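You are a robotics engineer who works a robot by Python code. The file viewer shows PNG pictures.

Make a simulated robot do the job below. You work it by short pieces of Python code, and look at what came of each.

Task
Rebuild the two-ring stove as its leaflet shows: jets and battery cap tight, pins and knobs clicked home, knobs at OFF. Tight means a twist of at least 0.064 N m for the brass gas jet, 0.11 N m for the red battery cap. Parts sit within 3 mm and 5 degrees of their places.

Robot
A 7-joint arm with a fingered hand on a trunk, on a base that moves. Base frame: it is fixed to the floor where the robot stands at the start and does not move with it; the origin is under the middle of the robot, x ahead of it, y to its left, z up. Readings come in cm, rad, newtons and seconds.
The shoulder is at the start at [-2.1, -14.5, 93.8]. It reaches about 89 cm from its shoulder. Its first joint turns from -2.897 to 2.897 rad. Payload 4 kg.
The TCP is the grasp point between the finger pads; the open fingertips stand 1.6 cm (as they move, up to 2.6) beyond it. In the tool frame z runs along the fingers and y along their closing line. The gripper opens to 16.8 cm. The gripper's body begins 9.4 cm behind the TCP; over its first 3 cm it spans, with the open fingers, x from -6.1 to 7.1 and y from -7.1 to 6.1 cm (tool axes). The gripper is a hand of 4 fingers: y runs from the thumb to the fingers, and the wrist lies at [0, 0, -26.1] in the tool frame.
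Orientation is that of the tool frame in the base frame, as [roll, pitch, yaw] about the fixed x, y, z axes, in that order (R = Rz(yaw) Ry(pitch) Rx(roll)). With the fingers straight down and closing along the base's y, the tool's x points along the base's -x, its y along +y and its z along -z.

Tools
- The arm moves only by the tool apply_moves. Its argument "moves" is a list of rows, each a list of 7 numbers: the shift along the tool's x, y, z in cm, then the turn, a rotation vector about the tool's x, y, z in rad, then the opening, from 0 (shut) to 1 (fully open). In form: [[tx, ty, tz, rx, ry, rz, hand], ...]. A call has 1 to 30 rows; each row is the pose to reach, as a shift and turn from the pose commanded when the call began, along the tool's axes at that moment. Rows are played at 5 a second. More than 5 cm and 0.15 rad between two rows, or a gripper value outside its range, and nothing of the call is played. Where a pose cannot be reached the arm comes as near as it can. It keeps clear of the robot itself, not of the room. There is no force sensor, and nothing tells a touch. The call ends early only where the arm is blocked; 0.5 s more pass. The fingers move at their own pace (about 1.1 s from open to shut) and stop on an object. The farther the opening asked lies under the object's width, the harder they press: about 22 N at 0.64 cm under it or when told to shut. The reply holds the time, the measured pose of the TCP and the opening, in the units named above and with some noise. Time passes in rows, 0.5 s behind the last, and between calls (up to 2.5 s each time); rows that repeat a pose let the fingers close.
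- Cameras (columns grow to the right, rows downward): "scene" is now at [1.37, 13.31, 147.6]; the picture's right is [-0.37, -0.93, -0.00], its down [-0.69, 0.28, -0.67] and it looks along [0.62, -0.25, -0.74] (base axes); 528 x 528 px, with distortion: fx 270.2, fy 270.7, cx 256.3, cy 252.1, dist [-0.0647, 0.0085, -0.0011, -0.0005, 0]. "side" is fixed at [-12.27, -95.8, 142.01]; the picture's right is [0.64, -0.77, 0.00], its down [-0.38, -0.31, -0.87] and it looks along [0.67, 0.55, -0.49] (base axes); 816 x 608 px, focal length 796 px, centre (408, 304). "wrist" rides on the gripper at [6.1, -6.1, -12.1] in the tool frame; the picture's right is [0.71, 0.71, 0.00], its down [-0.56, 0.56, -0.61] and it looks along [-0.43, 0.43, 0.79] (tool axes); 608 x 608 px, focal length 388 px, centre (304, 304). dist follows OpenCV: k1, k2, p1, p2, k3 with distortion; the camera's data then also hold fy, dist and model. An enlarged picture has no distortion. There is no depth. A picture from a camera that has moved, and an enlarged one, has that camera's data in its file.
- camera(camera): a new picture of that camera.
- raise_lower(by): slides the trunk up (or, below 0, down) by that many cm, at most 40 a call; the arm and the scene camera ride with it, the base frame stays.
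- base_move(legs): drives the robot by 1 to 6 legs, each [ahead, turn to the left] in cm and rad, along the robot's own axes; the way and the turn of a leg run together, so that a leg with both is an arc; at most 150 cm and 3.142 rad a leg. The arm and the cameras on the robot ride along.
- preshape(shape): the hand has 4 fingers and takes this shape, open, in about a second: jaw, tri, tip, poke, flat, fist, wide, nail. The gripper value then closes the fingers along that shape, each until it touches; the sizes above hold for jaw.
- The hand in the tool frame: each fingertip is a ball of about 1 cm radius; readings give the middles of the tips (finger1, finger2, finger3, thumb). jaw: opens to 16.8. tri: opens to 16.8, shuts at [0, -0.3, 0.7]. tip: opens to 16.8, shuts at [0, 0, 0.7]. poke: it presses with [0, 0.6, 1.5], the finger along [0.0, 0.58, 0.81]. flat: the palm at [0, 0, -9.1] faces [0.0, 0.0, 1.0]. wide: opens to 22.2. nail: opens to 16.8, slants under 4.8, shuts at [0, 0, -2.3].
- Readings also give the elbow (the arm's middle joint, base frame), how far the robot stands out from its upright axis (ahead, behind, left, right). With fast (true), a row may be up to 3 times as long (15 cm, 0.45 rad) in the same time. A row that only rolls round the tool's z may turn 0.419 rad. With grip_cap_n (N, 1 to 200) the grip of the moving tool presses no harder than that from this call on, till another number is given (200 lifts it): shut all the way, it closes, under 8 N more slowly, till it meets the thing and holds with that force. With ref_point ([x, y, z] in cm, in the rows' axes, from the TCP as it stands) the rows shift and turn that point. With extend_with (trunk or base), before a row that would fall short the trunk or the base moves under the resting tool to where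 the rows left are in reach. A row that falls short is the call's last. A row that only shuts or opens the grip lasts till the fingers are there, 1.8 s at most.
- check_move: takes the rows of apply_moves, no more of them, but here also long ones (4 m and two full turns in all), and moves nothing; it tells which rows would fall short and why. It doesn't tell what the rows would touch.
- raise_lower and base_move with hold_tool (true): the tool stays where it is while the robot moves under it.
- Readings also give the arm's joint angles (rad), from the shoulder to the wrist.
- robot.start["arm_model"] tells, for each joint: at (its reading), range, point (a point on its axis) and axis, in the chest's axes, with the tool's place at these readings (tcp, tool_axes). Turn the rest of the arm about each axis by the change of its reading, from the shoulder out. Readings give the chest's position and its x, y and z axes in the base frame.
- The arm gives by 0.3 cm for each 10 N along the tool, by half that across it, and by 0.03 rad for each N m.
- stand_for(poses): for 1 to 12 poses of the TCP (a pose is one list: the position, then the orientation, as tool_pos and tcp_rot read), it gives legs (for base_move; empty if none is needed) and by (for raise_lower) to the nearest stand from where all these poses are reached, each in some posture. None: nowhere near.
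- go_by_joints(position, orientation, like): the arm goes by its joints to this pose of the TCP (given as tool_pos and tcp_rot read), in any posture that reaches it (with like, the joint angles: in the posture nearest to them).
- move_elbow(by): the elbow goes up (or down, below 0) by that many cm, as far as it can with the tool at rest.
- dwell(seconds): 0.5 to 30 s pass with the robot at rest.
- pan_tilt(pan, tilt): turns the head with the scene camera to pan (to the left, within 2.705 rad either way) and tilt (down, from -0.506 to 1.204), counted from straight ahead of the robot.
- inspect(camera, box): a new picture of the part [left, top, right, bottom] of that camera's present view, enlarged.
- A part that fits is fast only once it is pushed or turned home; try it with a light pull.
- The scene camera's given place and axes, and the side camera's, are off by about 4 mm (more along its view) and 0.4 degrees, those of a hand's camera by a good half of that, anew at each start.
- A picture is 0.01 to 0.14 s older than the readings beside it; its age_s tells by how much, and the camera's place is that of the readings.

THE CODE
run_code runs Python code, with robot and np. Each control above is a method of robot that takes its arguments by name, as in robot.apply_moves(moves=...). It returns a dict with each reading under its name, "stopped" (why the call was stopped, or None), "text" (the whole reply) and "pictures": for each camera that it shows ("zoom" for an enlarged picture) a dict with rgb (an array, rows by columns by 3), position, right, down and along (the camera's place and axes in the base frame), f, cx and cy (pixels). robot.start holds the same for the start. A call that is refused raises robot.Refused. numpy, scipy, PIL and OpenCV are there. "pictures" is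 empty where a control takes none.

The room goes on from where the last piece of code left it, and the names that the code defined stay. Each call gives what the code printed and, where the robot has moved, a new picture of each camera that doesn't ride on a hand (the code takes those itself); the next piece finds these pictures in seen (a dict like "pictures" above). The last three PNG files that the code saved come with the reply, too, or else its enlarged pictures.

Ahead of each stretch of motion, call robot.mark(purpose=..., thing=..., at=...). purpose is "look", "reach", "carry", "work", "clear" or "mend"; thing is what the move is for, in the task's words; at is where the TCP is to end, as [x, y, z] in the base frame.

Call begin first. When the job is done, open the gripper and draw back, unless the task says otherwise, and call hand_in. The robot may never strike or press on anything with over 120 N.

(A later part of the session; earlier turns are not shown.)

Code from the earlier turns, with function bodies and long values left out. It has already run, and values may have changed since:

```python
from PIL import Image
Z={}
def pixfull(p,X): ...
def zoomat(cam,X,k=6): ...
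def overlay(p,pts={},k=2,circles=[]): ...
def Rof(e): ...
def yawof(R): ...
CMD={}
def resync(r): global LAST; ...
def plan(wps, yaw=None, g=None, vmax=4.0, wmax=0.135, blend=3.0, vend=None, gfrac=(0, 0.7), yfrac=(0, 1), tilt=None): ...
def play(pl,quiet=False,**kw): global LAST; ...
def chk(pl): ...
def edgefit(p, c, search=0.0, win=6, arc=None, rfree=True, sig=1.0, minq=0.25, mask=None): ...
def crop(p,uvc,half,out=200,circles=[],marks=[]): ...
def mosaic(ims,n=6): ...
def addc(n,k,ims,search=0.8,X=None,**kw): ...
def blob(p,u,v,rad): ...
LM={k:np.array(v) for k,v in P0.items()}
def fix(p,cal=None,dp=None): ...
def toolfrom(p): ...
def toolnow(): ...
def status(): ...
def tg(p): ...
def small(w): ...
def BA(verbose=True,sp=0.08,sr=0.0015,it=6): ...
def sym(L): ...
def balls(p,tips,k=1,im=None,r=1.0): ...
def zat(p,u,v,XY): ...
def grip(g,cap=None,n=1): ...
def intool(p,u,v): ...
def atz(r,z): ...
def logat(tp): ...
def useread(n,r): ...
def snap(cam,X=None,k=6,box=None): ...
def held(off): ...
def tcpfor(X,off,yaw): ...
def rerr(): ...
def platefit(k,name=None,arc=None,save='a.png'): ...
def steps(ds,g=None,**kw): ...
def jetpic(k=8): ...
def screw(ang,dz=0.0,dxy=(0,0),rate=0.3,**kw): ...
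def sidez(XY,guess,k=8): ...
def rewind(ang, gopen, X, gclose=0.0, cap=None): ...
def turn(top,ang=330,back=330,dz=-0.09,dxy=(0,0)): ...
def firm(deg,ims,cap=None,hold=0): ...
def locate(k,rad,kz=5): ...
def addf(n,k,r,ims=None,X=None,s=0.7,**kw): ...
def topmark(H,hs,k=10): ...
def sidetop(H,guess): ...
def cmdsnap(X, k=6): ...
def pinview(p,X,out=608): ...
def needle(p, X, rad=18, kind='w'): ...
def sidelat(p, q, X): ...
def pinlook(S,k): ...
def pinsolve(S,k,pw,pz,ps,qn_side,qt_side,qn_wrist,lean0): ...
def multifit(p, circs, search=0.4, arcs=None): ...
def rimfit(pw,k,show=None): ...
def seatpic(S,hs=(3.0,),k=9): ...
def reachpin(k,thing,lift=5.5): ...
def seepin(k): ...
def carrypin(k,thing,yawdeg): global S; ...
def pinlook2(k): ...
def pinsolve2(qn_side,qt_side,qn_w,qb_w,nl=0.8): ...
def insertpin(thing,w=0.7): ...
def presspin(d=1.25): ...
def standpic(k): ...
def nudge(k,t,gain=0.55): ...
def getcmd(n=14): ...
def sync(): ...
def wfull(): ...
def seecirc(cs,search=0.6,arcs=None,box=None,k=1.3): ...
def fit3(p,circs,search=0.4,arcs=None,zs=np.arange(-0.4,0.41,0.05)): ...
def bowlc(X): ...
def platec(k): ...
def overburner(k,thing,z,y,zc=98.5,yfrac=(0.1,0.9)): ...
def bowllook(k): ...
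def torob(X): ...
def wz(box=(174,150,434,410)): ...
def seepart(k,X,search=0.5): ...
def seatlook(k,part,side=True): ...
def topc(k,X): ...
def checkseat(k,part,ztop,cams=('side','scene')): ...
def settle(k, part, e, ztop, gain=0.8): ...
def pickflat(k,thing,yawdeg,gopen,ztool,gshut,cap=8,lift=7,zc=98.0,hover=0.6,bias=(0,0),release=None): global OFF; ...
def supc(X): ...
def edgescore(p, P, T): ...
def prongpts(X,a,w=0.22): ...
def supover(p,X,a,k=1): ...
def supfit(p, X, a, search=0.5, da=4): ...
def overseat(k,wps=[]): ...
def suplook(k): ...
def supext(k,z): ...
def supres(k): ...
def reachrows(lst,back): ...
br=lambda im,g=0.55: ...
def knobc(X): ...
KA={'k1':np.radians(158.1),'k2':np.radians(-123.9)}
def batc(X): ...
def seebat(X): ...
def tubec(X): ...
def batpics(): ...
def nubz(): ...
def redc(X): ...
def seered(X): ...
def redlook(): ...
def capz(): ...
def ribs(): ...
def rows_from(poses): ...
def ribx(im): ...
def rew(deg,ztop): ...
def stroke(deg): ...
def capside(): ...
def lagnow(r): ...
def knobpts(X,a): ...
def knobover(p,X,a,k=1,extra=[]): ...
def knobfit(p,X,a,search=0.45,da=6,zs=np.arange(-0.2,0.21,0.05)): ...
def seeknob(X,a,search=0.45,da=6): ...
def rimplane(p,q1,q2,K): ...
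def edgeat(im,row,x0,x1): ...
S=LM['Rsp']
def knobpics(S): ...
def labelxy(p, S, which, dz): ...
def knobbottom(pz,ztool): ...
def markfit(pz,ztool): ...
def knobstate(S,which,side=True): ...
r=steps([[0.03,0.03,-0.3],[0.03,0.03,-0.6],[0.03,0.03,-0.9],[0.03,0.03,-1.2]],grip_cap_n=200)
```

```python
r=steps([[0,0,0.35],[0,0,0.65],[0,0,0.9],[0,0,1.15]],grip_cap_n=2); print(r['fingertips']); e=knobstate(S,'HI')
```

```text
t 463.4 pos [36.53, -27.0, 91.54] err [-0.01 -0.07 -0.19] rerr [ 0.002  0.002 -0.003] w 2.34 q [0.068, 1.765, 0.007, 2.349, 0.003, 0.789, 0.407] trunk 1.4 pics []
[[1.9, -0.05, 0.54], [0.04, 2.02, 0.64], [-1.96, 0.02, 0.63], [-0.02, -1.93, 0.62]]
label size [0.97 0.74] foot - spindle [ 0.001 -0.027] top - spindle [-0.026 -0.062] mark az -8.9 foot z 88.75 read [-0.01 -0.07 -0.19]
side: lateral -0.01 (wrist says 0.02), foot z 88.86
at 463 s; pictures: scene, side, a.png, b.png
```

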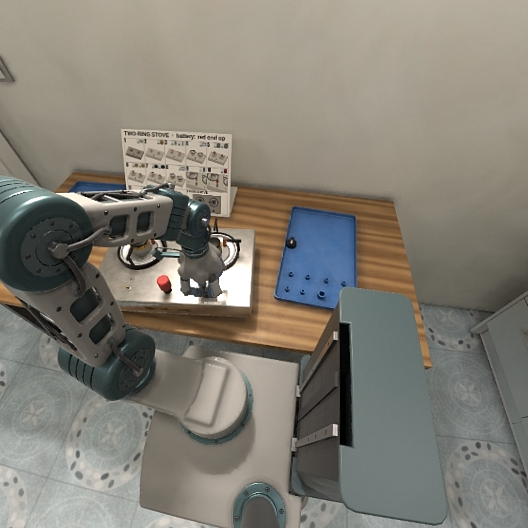

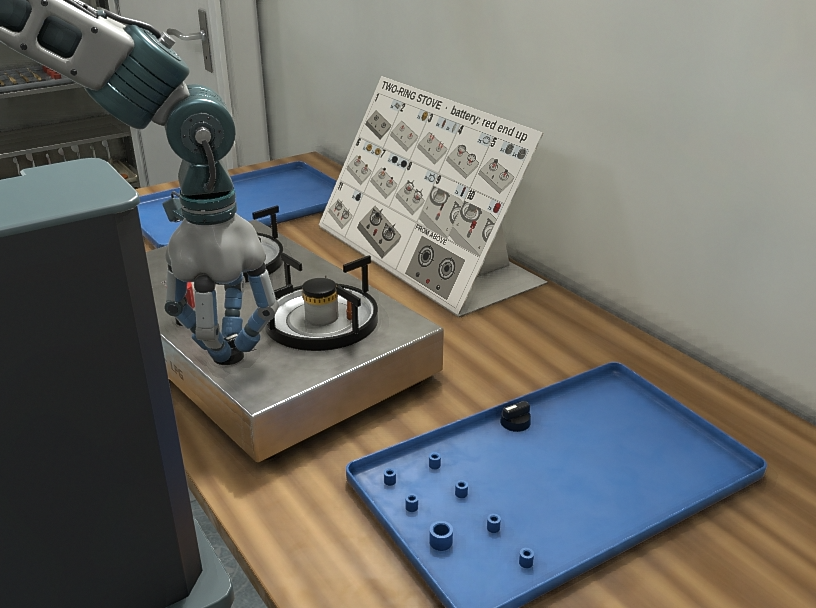

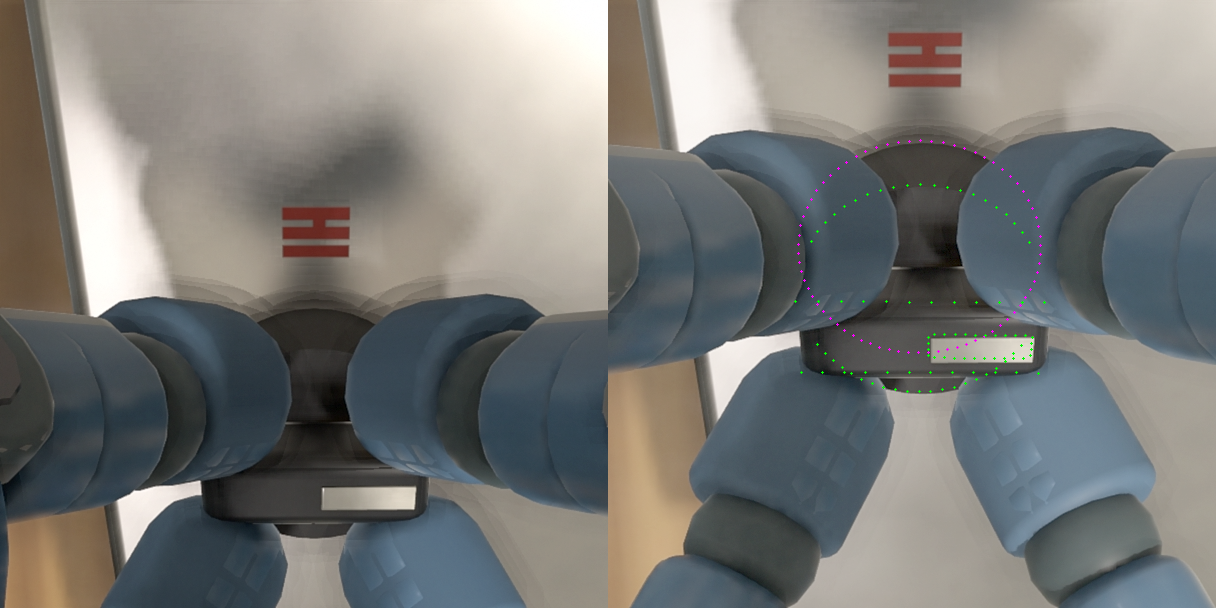

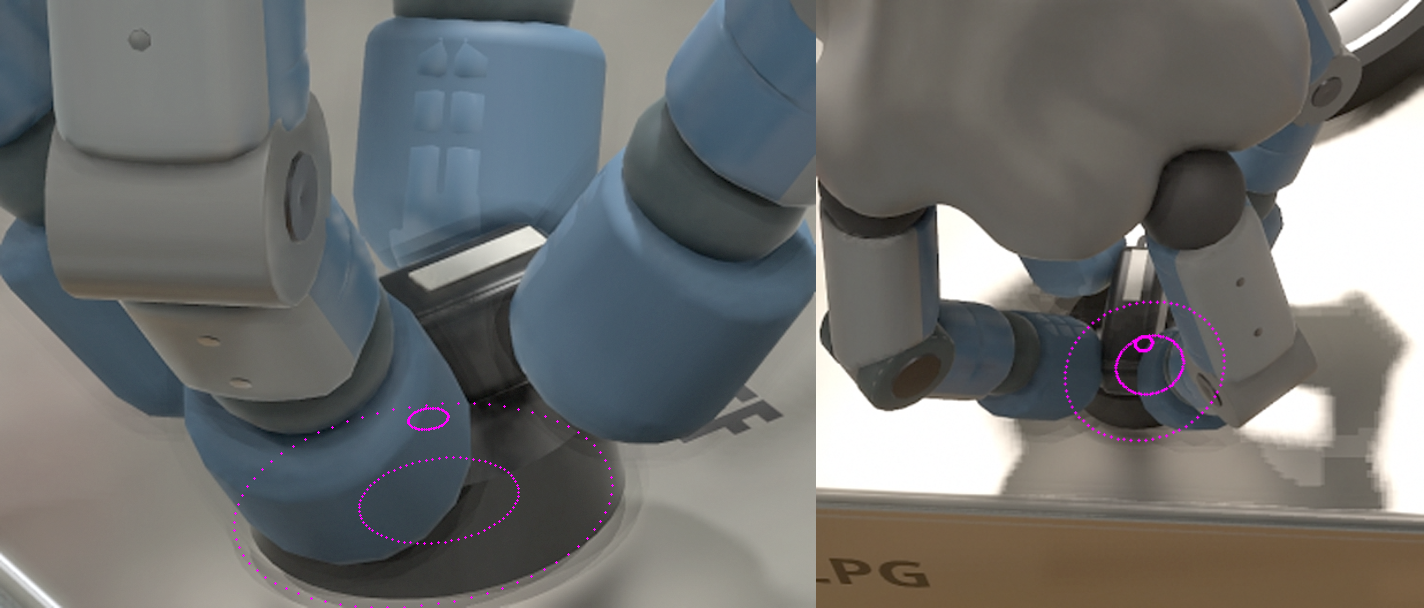

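```python
robot.mark(purpose='clear',thing='knob',at=list(np.round(CMD['p'],1)))
r=grip(0.19,12)
k='k1'; Z['sd5_k1']=snap('side',LM[k]-[0,0,1],12); Xk,ak=knobfit(Z['sd5_k1'],LM[k],KA[k],0.4,4,zs=[0]); print(Xk-LM[k],np.degrees(ak))
X=Xk; LM[k]=Xk; y=KA[k]+np.radians(45); T=tcpfor(X,np.array([0.0,0.03,0.33]),y)
pl=plan([CMD['p']+[0,0,7],[42,-44,98],[T[0]-1,T[1]+0.5,91],T+[0,0,0.95]],yaw=y,g=0.15,blend=4,yfrac=(0.08,0.93),gfrac=(0.3,0.45),vmax=4.0,wmax=0.148)
print(robot.check_move(moves=rows_from(pl[0]))['text'][:160],len(pl[0])); print(np.round([[*p[0],np.degrees(yawof(p[1])),p[2]] for p in pl[0]],2))
```

```text
t 464.3 pos [36.7, -26.92, 91.88] err [0.16 0.01 0.15] rerr [0.003 0.004 0.001] w 3.28 q [0.068, 1.765, 0.0, 2.347, 0.0, 0.799, 0.407] trunk 1.4 pics []
tips [[2.37, -0.03, 0.58], [-0.01, 2.47, 0.61], [-2.43, 0.02, 0.6], [0.03, -2.33, 0.6]]
[ 0.02 -0.01  0.  ] 157.6
every row is in reach
fingertips at the last pose, as now bent (base frame): [[55.2, -56.8, 83.7], [56.4, -53.5, 83.7], [59.7, -54.9, 83.7], [58.3, -58.0, 83.7] 26
[[  36.54  -26.93   92.42   35.      0.19]
 [  36.54  -26.93   93.79   35.      0.19]
 [  36.57  -27.02   95.83   35.86    0.19]
 [  36.83  -27.86   97.65   44.2     0.19]
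 [  37.39  -29.6    98.5    52.54    0.19]
 [  38.02  -31.55   98.53   60.88    0.19]
 [  38.64  -33.51   98.45   69.22    0.19]
 [  39.27  -35.47   98.36   77.56    0.19]
 [  39.89  -37.42   98.28   85.89    0.18]
 [  40.52  -39.38   98.2    94.23    0.17]
 [  41.2   -41.31   98.08  102.57    0.16]
 [  42.12  -43.13   97.8   110.91    0.15]
 [  43.3   -44.74   97.33  119.25    0.15]
 [  44.7   -46.1    96.69  127.59    0.15]
 [  46.2   -47.29   95.96  135.93    0.15]
 [  47.72  -48.47   95.23  144.27    0.15]
 [  49.23  -49.65   94.5   152.61    0.15]
 [  50.74  -50.83   93.77  160.95    0.15]
 [  52.25  -52.02   93.03  169.29    0.15]
 [  53.76  -53.2    92.29  177.63    0.15]
 [  55.16  -54.27   91.24 -174.03    0.15]
 [  56.24  -55.07   89.7  -165.69    0.15]
 [  56.9   -55.51   87.82 -157.35    0.15]
 [  57.19  -55.67   86.09 -156.9     0.15]
 [  57.36  -55.75   84.93 -156.9     0.15]
 [  57.45  -55.8    84.35 -156.9     0.15]]
at 464 s; pictures: scene, side, 1205_zoom.png
```

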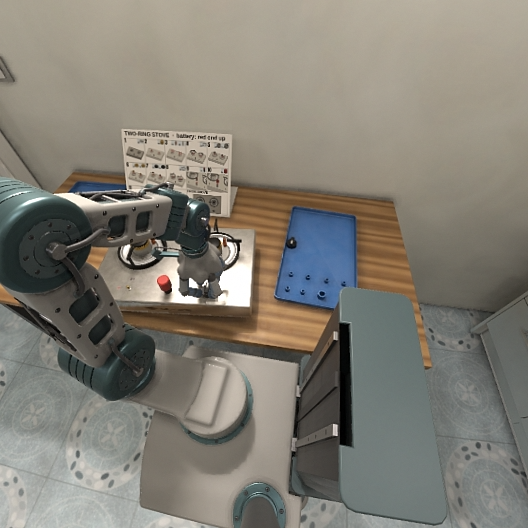

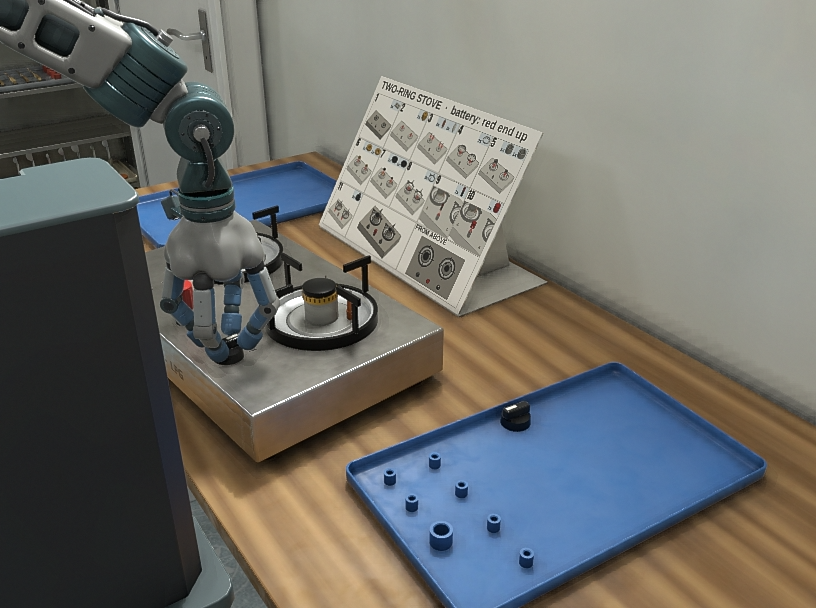

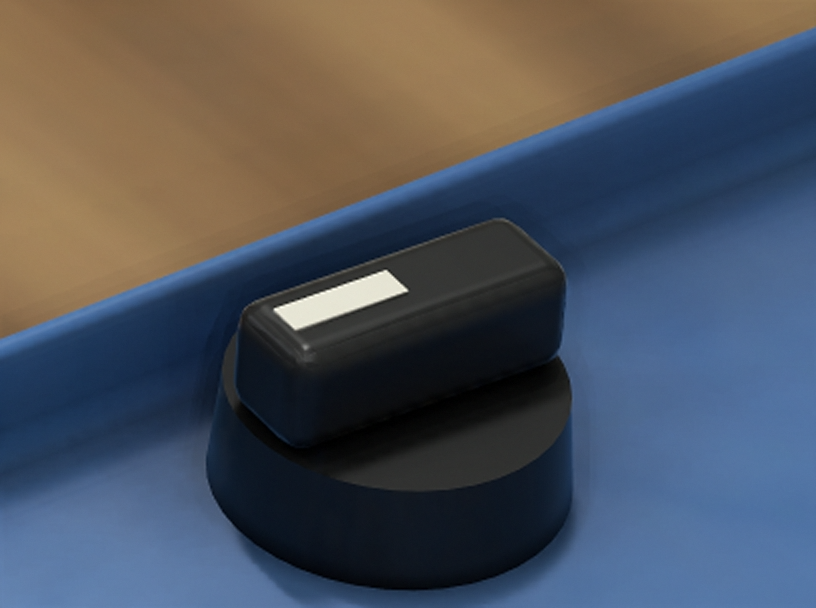

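```python
pl=plan([CMD['p']+[0,0,7],[42,-44,98],[T[0]-1,T[1]+0.5,91],T+[0,0,1.2]],yaw=y,g=0.15,blend=4,yfrac=(0.08,0.93),gfrac=(0.3,0.45),vmax=4.0,wmax=0.148)
robot.mark(purpose='reach',thing='second knob',at=list(np.round(T,1)))
r=play(pl); print(r['fingertips']); t,ar,im=seeknob(X-[0,0,rerr()[2]],KA[k]); 
Image.fromarray(np.hstack([im,knobover(snap('side',X-[0,0,0.2],10),X,KA[k])])).save('a.png')
```

```text
t 469.9 pos [57.35, -55.87, 84.62] err [-0.1  -0.07  0.02] rerr [0.    0.003 0.   ] w 2.46 q [0.763, 1.311, 0.937, 1.161, 0.005, 1.045, -2.775] trunk 1.4 pics []
[[2.16, 0.09, 0.67], [-0.13, 2.15, 0.76], [-2.13, -0.01, 0.71], [0.03, -2.16, 0.73]]
knob in tool [-0.032  0.114  1.6  ] off [-0.009  0.09  -0.05 ] az 156.1 rel 313.0
at 470 s; pictures: scene, side, a.png
```

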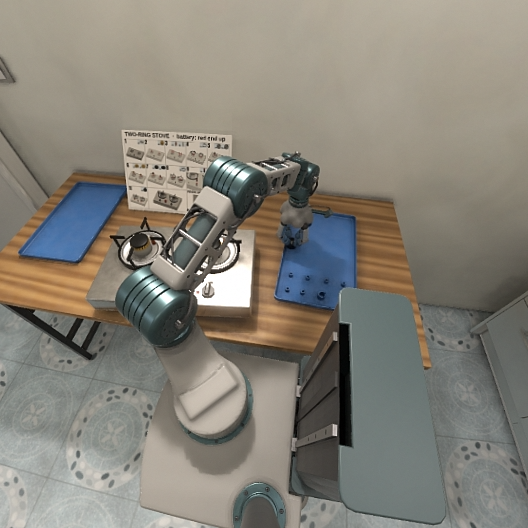

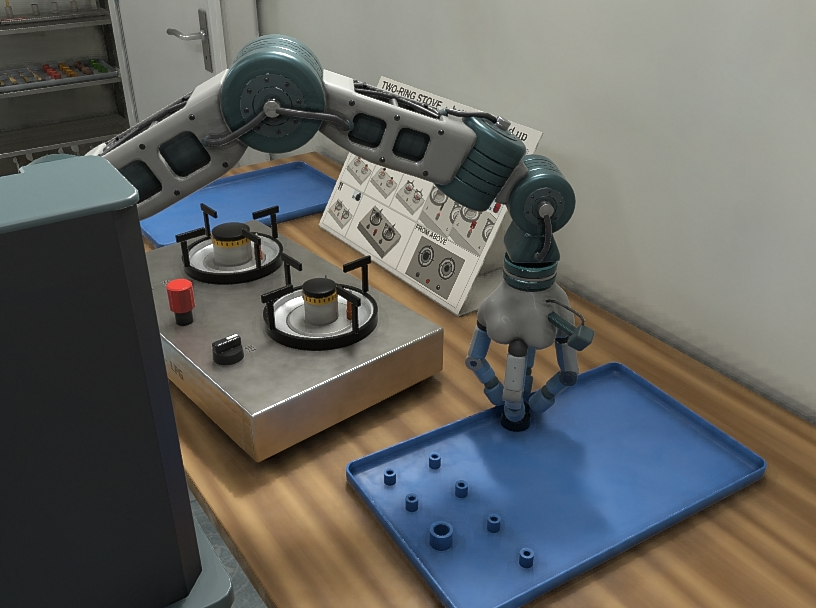

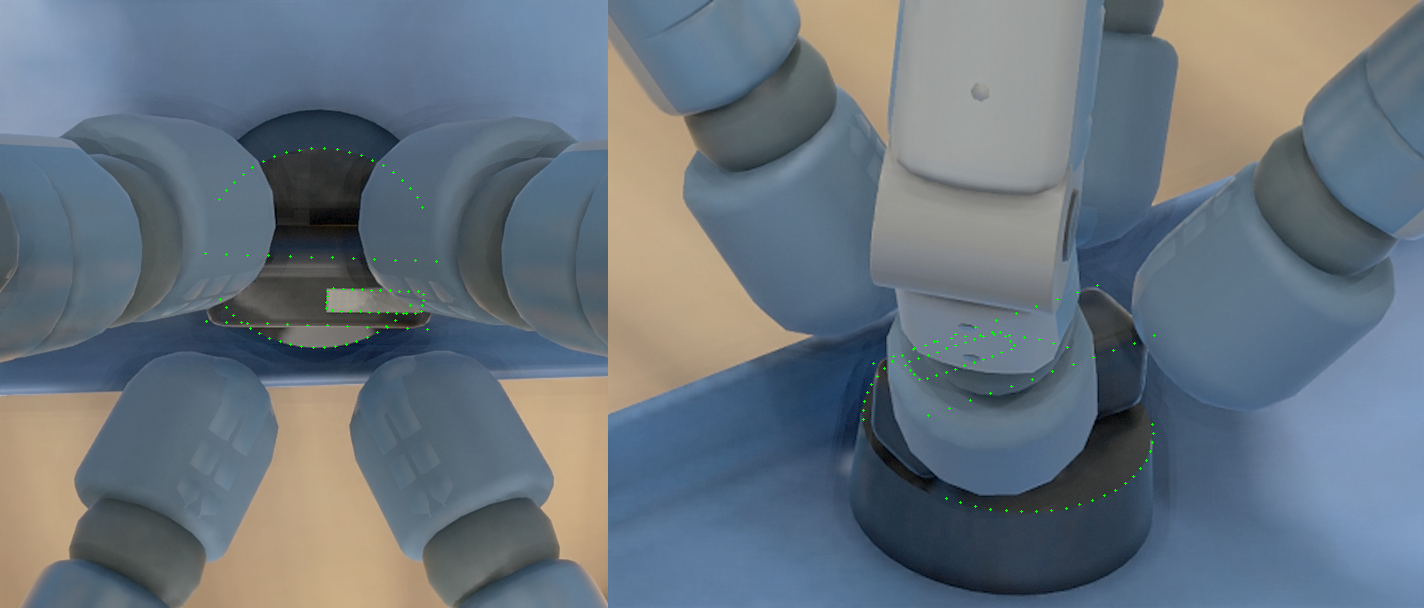

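```python
d=CMD['R']@(np.array([-0.032,0.1,1.55])-[0.0,0.03,0.42]); print(d)
r=steps([[d[0],d[1],d[2]*0.35],[d[0],d[1],d[2]*0.75],d]); print(r['fingertips']); t,ar,im=seeknob(X-[0,0,rerr()[2]],KA[k])
if np.linalg.norm(t[:2]-[0.0,0.03])<0.25 and 0.2<t[2]<0.56:
    r=grip(0.0,12); OFF,AOFF,im2=seeknob(X-[0,0,rerr()[2]],KA[k]); im=np.hstack([im,im2])
Image.fromarray(im).save('a.png'); Image.fromarray(knobover(snap('side',X-[0,0,0.5],9),X,KA[k],1,[[*X[:2],80.56,1.9]])).save('b.png')
```

```text
[ 0.002  0.077 -1.13 ]
t 470.8 pos [57.41, -55.82, 83.53] err [-0.04 -0.1   0.06] rerr [0.    0.003 0.   ] w 2.47 q [0.763, 1.309, 0.958, 1.164, 0.005, 1.021, -2.772] trunk 1.4 pics []
[[2.16, 0.09, 0.67], [0.0, 2.14, 0.57], [-2.13, -0.01, 0.71], [0.03, -2.16, 0.73]]
knob in tool [0.    0.142 0.66 ] off [-0.045  0.18  -0.2  ] az 157.6 rel 314.5
at 471 s; pictures: scene, side, a.png, b.png
```

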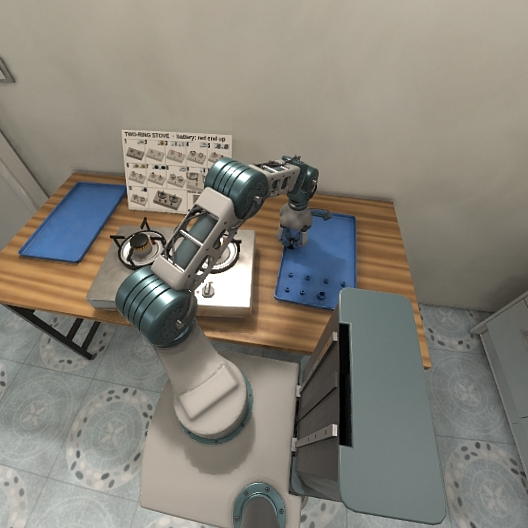

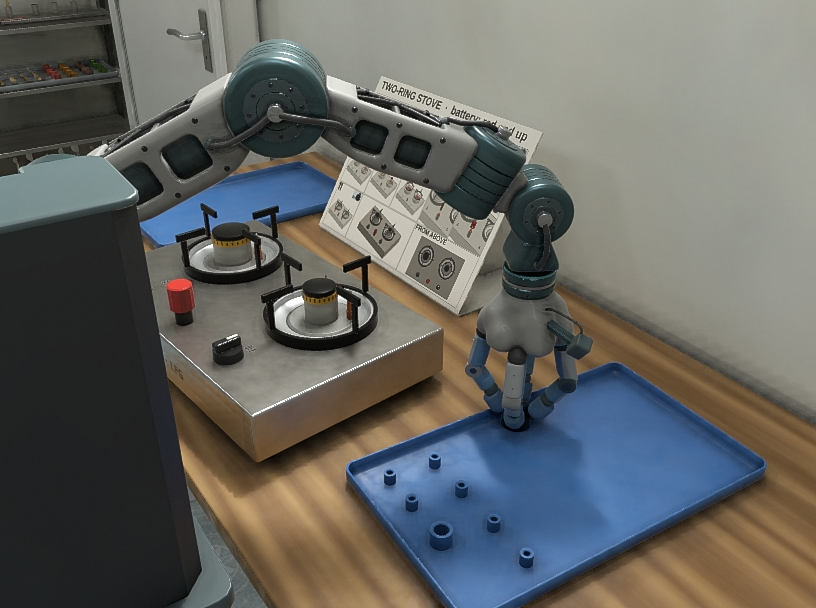

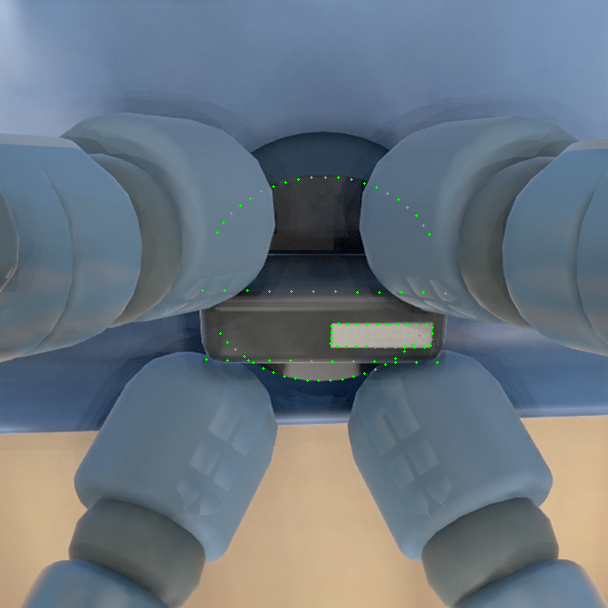

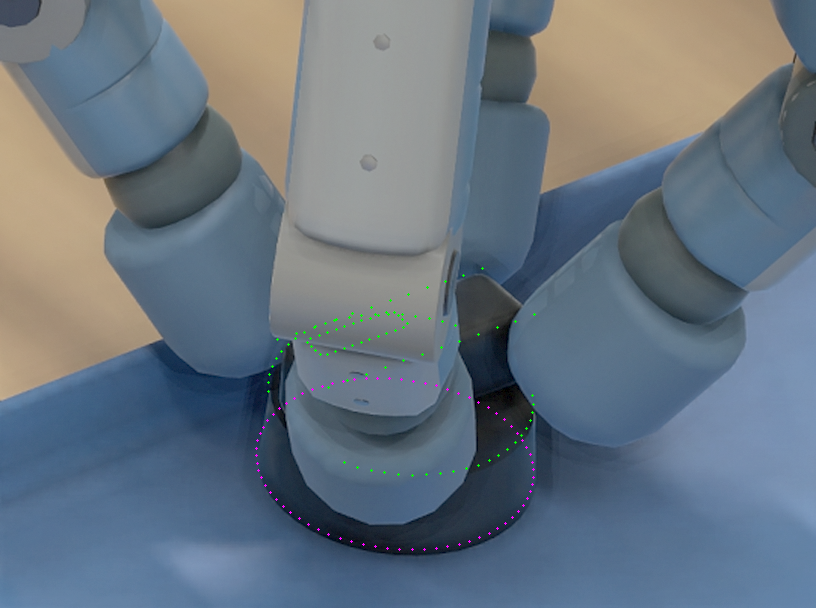

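```python
p0=CMD['p'].copy(); r=play(([(p0+[0,0,-0.15],CMD['R'],CMD['g']),(p0+[0,0,-0.15],CMD['R'],0.0)],CMD['yaw']),grip_cap_n=12); print(r['fingertips'])
OFF1,AOFF1,im2=seeknob(X-[0,0,rerr()[2]],KA[k]); Image.fromarray(np.hstack([im,im2])).save('a.png'); Image.fromarray(knobover(snap('side',X-[0,0,0.5],9),X,KA[k],1,[[*X[:2],80.56,1.9]])).save('b.png')
```

```text
t 471.7 pos [57.3, -55.93, 83.38] err [-0.15 -0.21  0.06] rerr [0.    0.003 0.   ] w 2.35 q [0.763, 1.309, 0.963, 1.164, 0.005, 1.018, -2.773] trunk 1.4 pics []
[[1.98, 0.12, 0.56], [0.04, 1.84, 0.48], [-1.89, -0.03, 0.57], [-0.1, -1.92, 0.61]]
knob in tool [0.019 0.157 0.41 ] off [-0.067  0.186 -0.1  ] az 158.1 rel 315.0
at 472 s; pictures: scene, side, a.png, b.png
```

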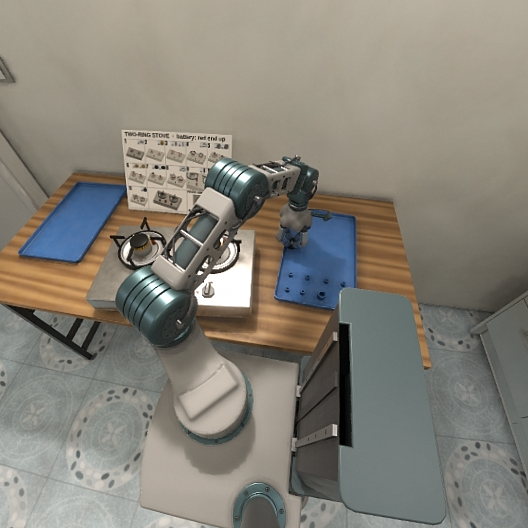

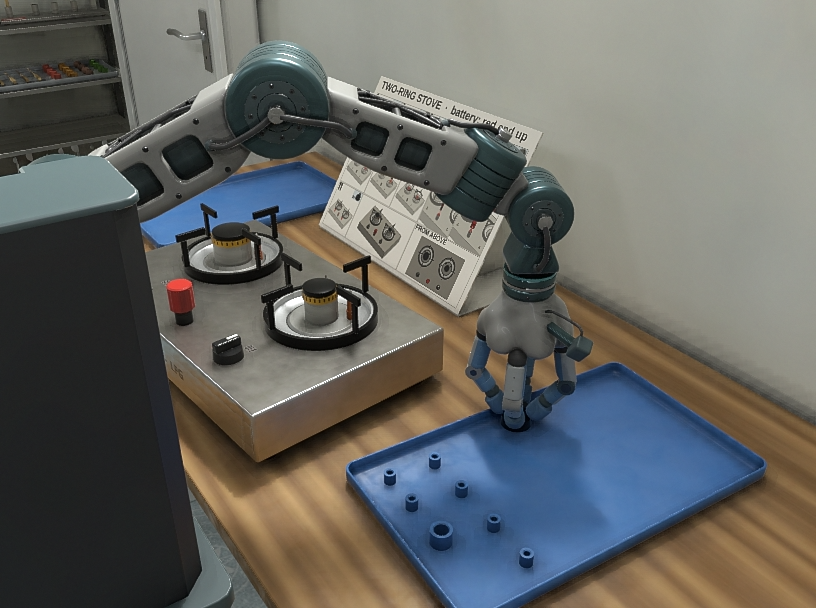

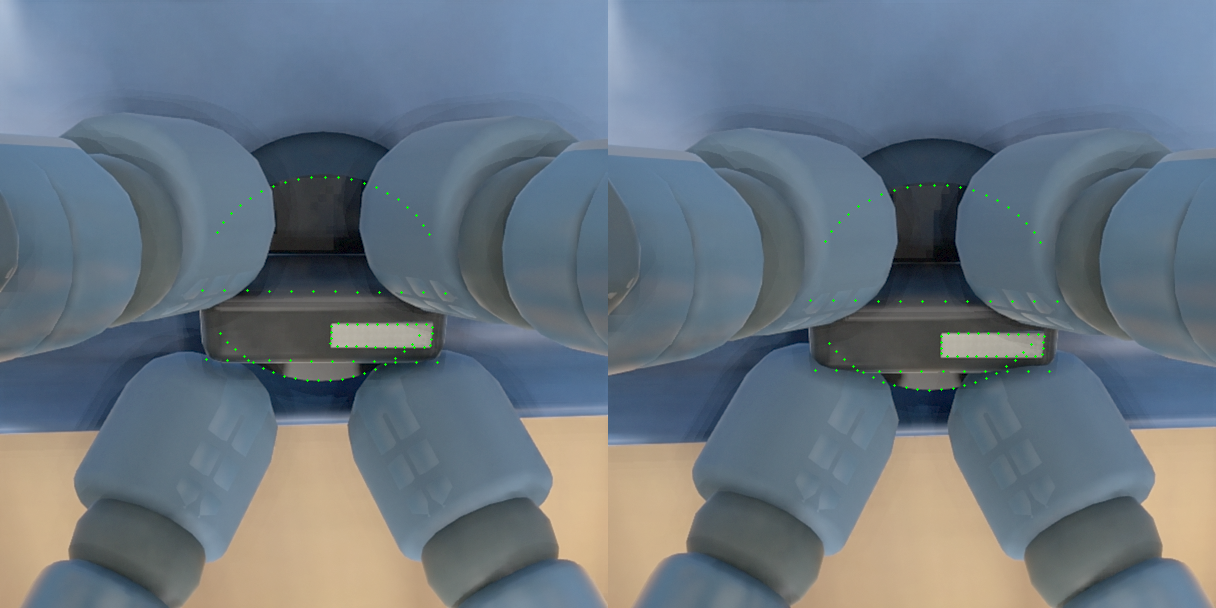

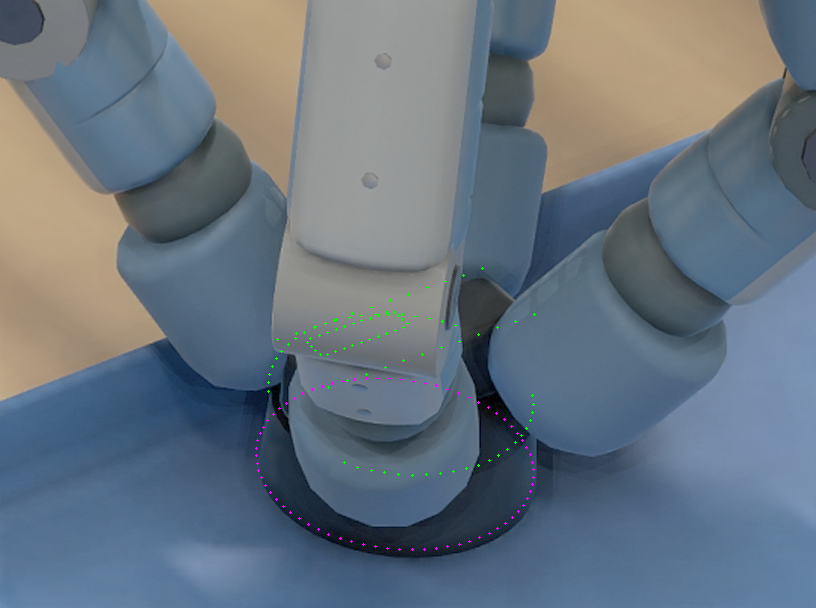

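```python
OFF=np.array([0.06,0.11,0.28]); AOFF=np.radians(-45.0); S=LM['Lsp']; y=np.radians(-9.7)-AOFF; T=tcpfor([S[0],S[1],S[2]+0.6+2.52],OFF,y)
pl=plan([CMD['p']+[0,0,10],[47,-42,100.5],[T[0]-0.3,T[1],100.5],T],yaw=y,blend=4,yfrac=(0.06,0.92),vmax=4.0,wmax=0.148)
print(robot.check_move(moves=rows_from(pl[0]))['text'][:160],len(pl[0])); print(np.round([[*p[0],np.degrees(yawof(p[1]))] for p in pl[0]],1))
```

```text
every row is in reach
fingertips at the last pose, as now bent (base frame): [[41.9, -3.4, 92.6], [41.4, -6.1, 92.7], [38.8, -5.6, 92.6], [39.2, -3.0, 92.6]] 26
[[  57.5  -55.7   84.3 -156.9]
 [  57.5  -55.7   86.3 -156.9]
 [  57.5  -55.7   89.3 -161.6]
 [  57.   -55.2   92.3 -169.9]
 [  55.8  -53.5   94.4 -178.1]
 [  54.1  -51.3   95.6  173.7]
 [  52.4  -49.1   96.8  165.4]
 [  50.7  -46.9   97.9  157.2]
 [  49.1  -44.7   99.1  149. ]
 [  47.6  -42.2  100.   140.8]
 [  46.6  -39.4  100.5  132.5]
 [  46.   -36.5  100.5  124.3]
 [  45.4  -33.5  100.5  116.1]
 [  44.9  -30.6  100.5  107.8]
 [  44.3  -27.6  100.5   99.6]
 [  43.8  -24.6  100.5   91.4]
 [  43.2  -21.7  100.5   83.2]
 [  42.6  -18.7  100.5   74.9]
 [  42.1  -15.7  100.5   66.7]
 [  41.5  -12.8  100.5   58.5]
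 [  41.    -9.8  100.5   50.3]
 [  40.4   -6.9  100.3   42. ]
 [  40.1   -4.8   98.3   35.3]
 [  40.2   -4.5   95.8   35.3]
 [  40.3   -4.5   94.1   35.3]
 [  40.3   -4.5   93.2   35.3]]
at 472 s; pictures: scene, side
```

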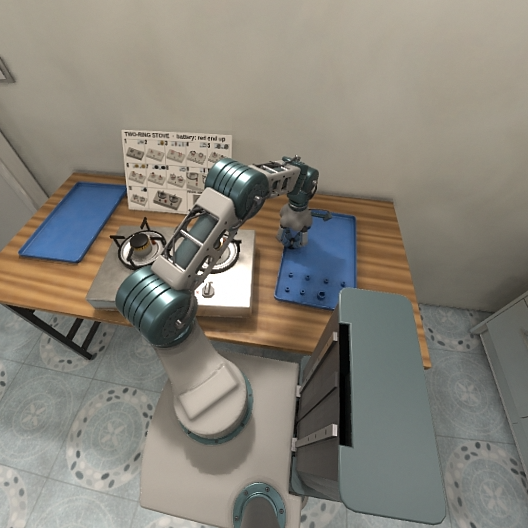

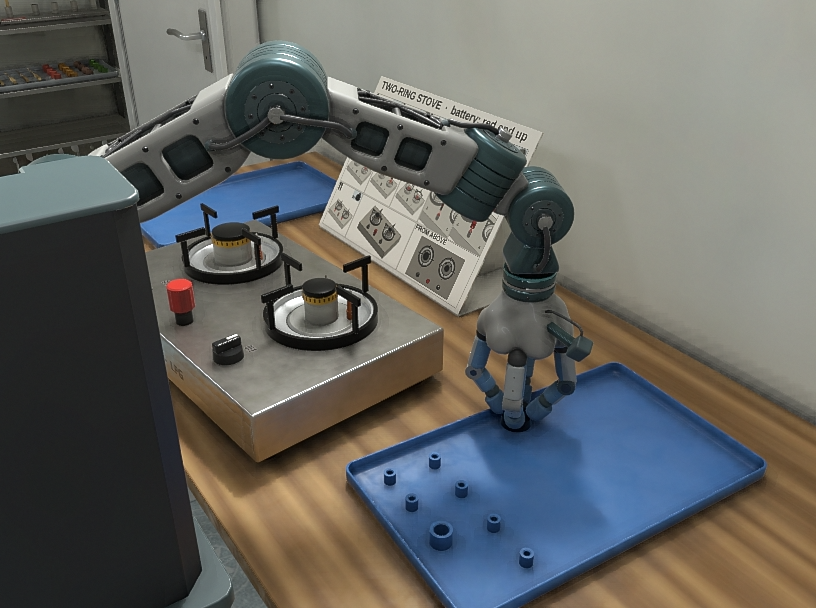

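```python
robot.mark(purpose='carry',thing='second knob',at=list(np.round(T-[0,0,1.55],1)))
r=play(pl); print(r['fingertips']); e=knobstate(S,'HI',side=False)
```

```text
t 477.4 pos [40.41, -4.44, 92.91] err [ 0.12  0.06 -0.28] rerr [-0.002  0.006 -0.   ] w 2.3 q [-0.342, 1.396, 0.216, 2.021, 0.002, 0.909, 1.175] trunk 1.4 pics []
[[1.89, -0.02, 0.55], [0.04, 1.84, 0.48], [-1.89, -0.03, 0.57], [-0.1, -1.92, 0.61]]
label size [0.97 0.74] foot - spindle [-0.051 -0.145] top - spindle [-0.045 -0.156] mark az -9.2 foot z 90.11 read [ 0.12  0.06 -0.28]
at 477 s; pictures: scene, side, a.png, b.png
```

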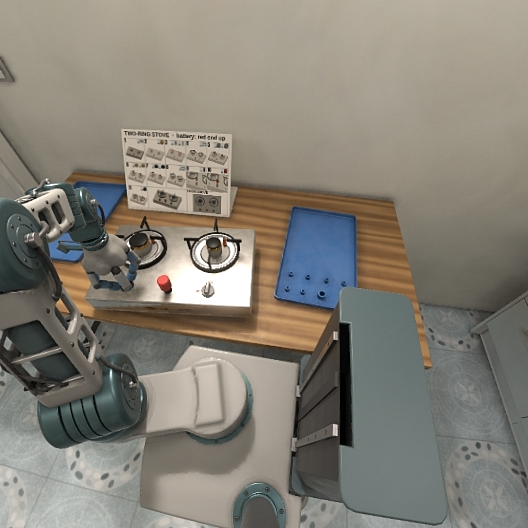

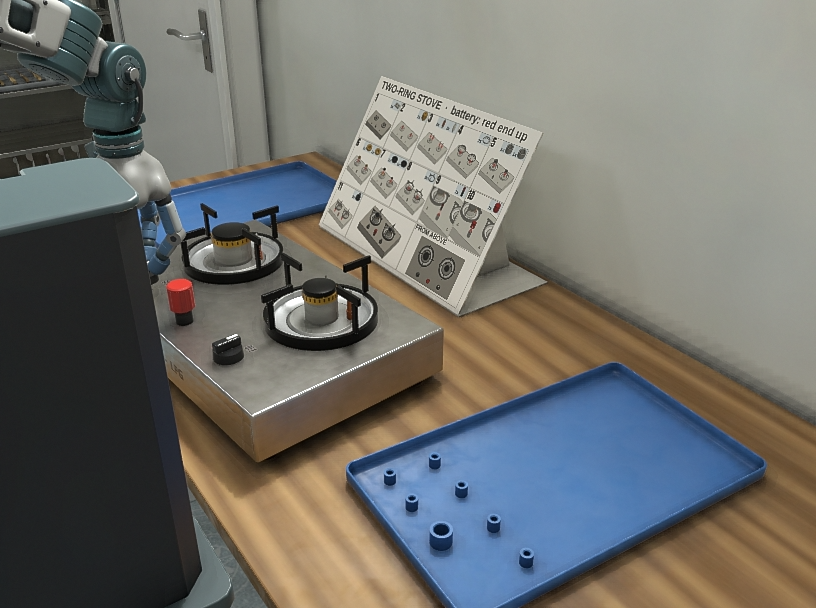

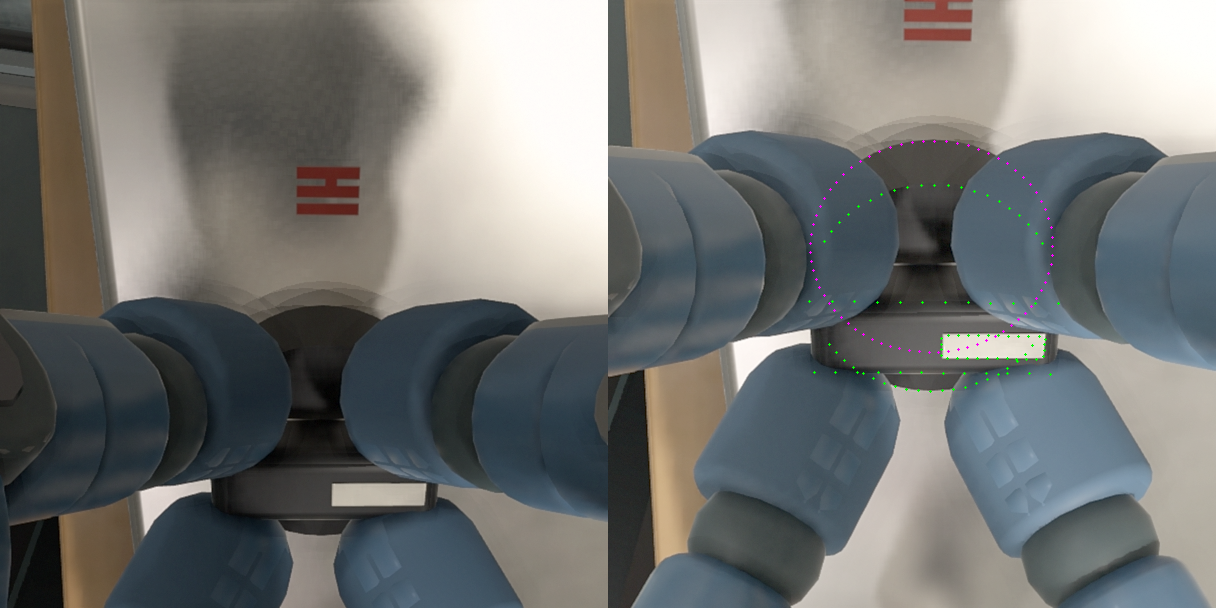

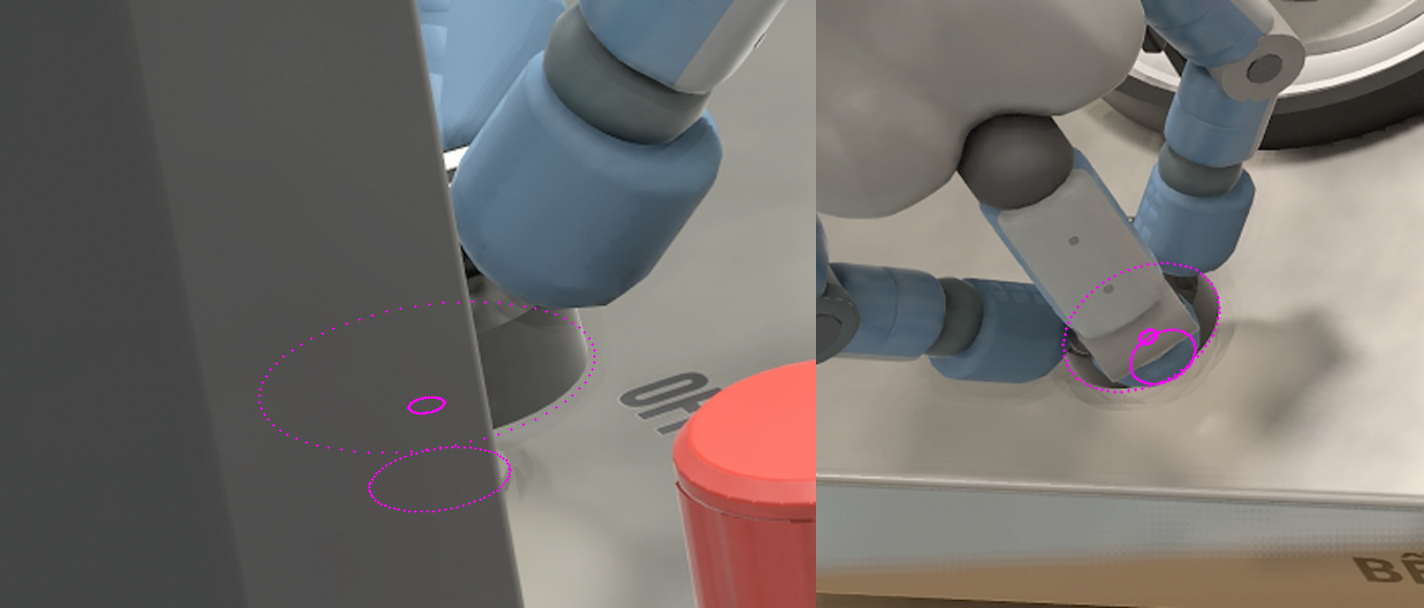

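```python
r=steps([[0.04,0.08,-0.08],[0.04,0.08,-0.2]]); e=knobstate(S,'HI',side=False); e=e-[0,-0.04]
if np.linalg.norm(e)<0.11:
    d=-0.6*e; r=steps([[d[0],d[1],-0.25],[d[0],d[1],-0.5],[d[0],d[1],-0.68]]); e=knobstate(S,'HI',side=False)
```

```text
t 478.3 pos [40.35, -4.46, 92.99] err [ 0.02 -0.04  0.  ] rerr [-0.002  0.006 -0.   ] w 2.31 q [-0.34, 1.393, 0.218, 2.018, 0.002, 0.911, 1.176] trunk 1.4 pics []
label size [0.97 0.74] foot - spindle [ 0.05  -0.029] top - spindle [ 0.051 -0.055] mark az -9.2 foot z 90.19 read [ 0.02 -0.04  0.  ]
t 479.4 pos [40.45, -4.39, 92.52] err [0.15 0.04 0.21] rerr [-0.002  0.006 -0.   ] w 2.32 q [-0.34, 1.395, 0.229, 2.026, 0.002, 0.892, 1.175] trunk 1.4 pics []
label size [0.97 0.74] foot - spindle [ 0.035 -0.084] top - spindle [ 0.036 -0.094] mark az -8.7 foot z 89.72 read [0.15 0.04 0.21]
at 479 s; pictures: scene, side, a.png, b.png
```

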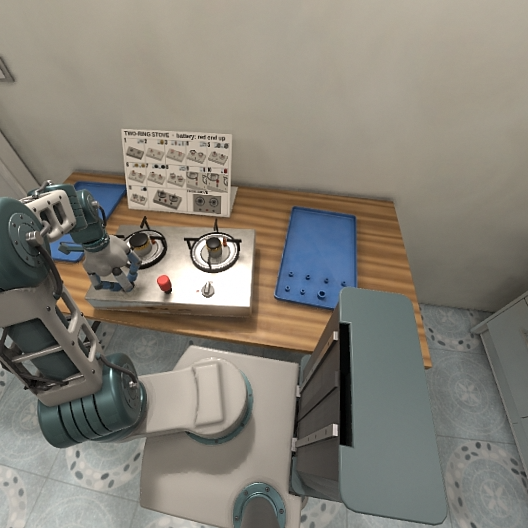

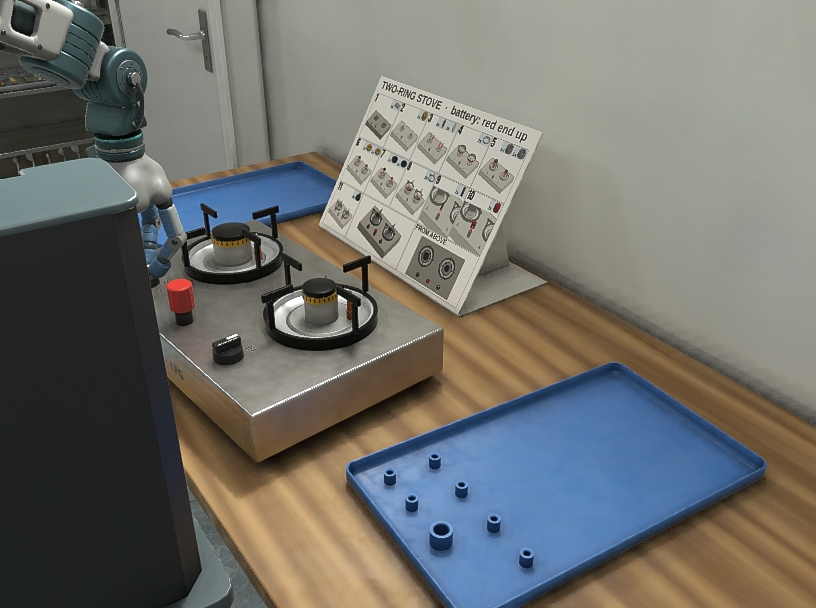

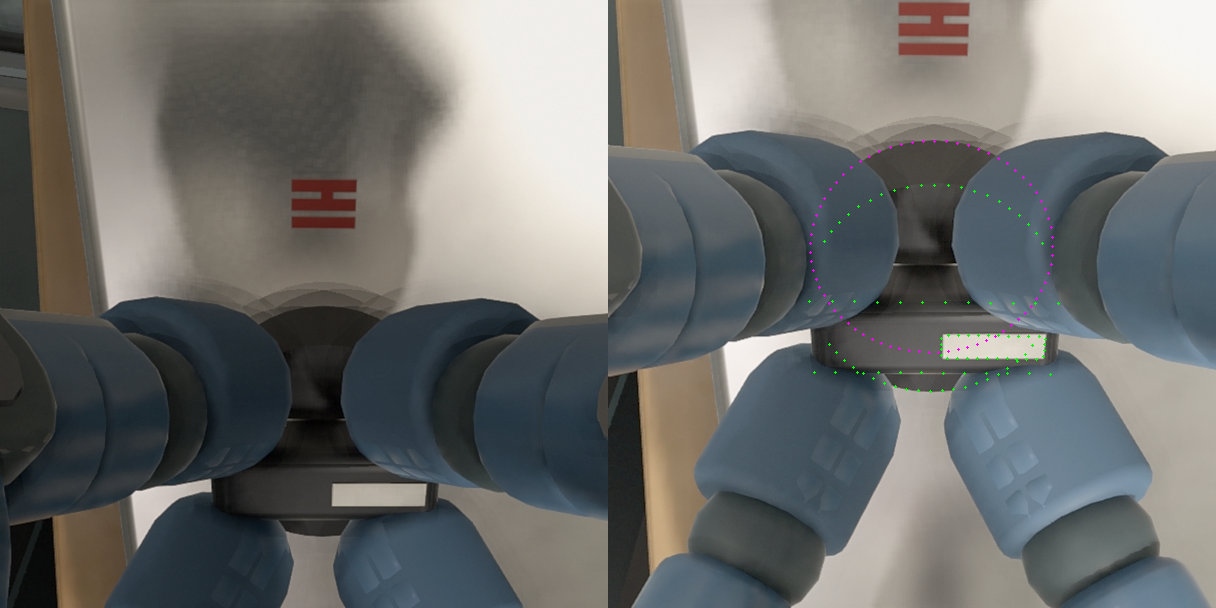

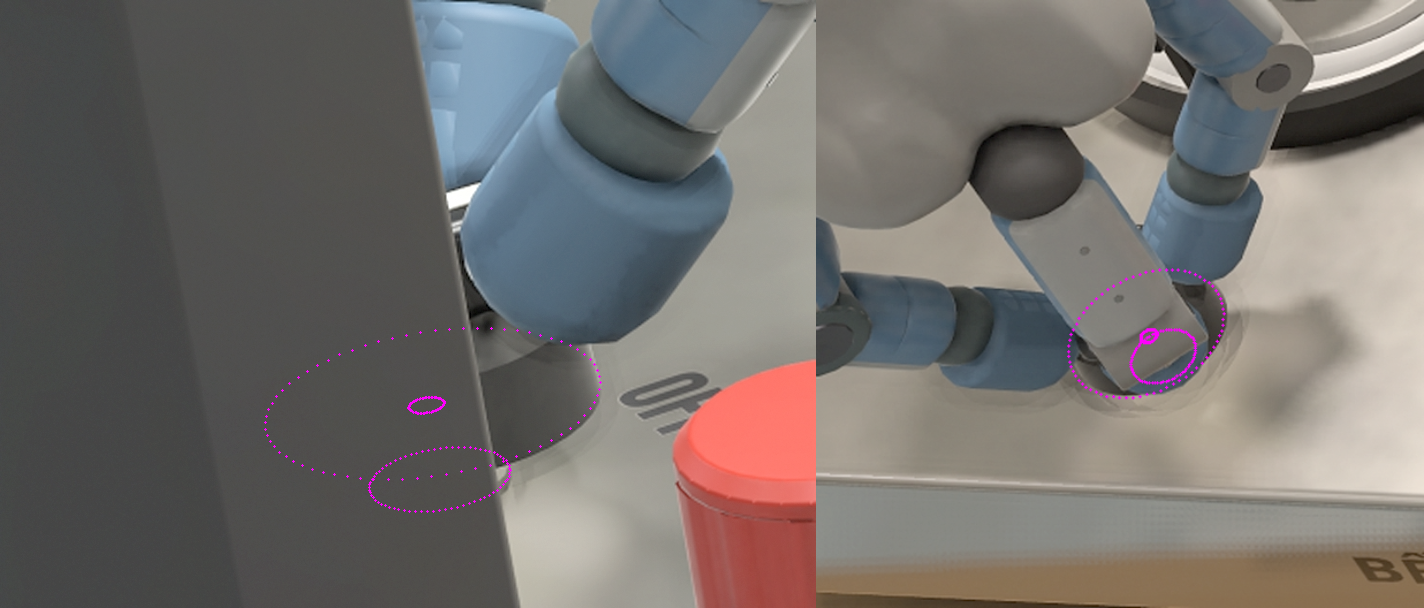

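```python
r=steps([[-0.04,0.06,0],[-0.04,0.06,-0.2],[-0.04,0.06,-0.38]]); e=knobstate(S,'HI',side=False)
```

```text
t 480.5 pos [40.34, -4.35, 92.18] err [0.08 0.02 0.25] rerr [-0.002  0.006 -0.   ] w 2.33 q [-0.342, 1.393, 0.236, 2.032, 0.002, 0.88, 1.18] trunk 1.4 pics []
label size [0.99 0.74] foot - spindle [-0.036  0.059] top - spindle [-0.04   0.053] mark az -9.2 foot z 89.38 read [0.08 0.02 0.25]
at 480 s; pictures: scene, side, a.png, b.png
```

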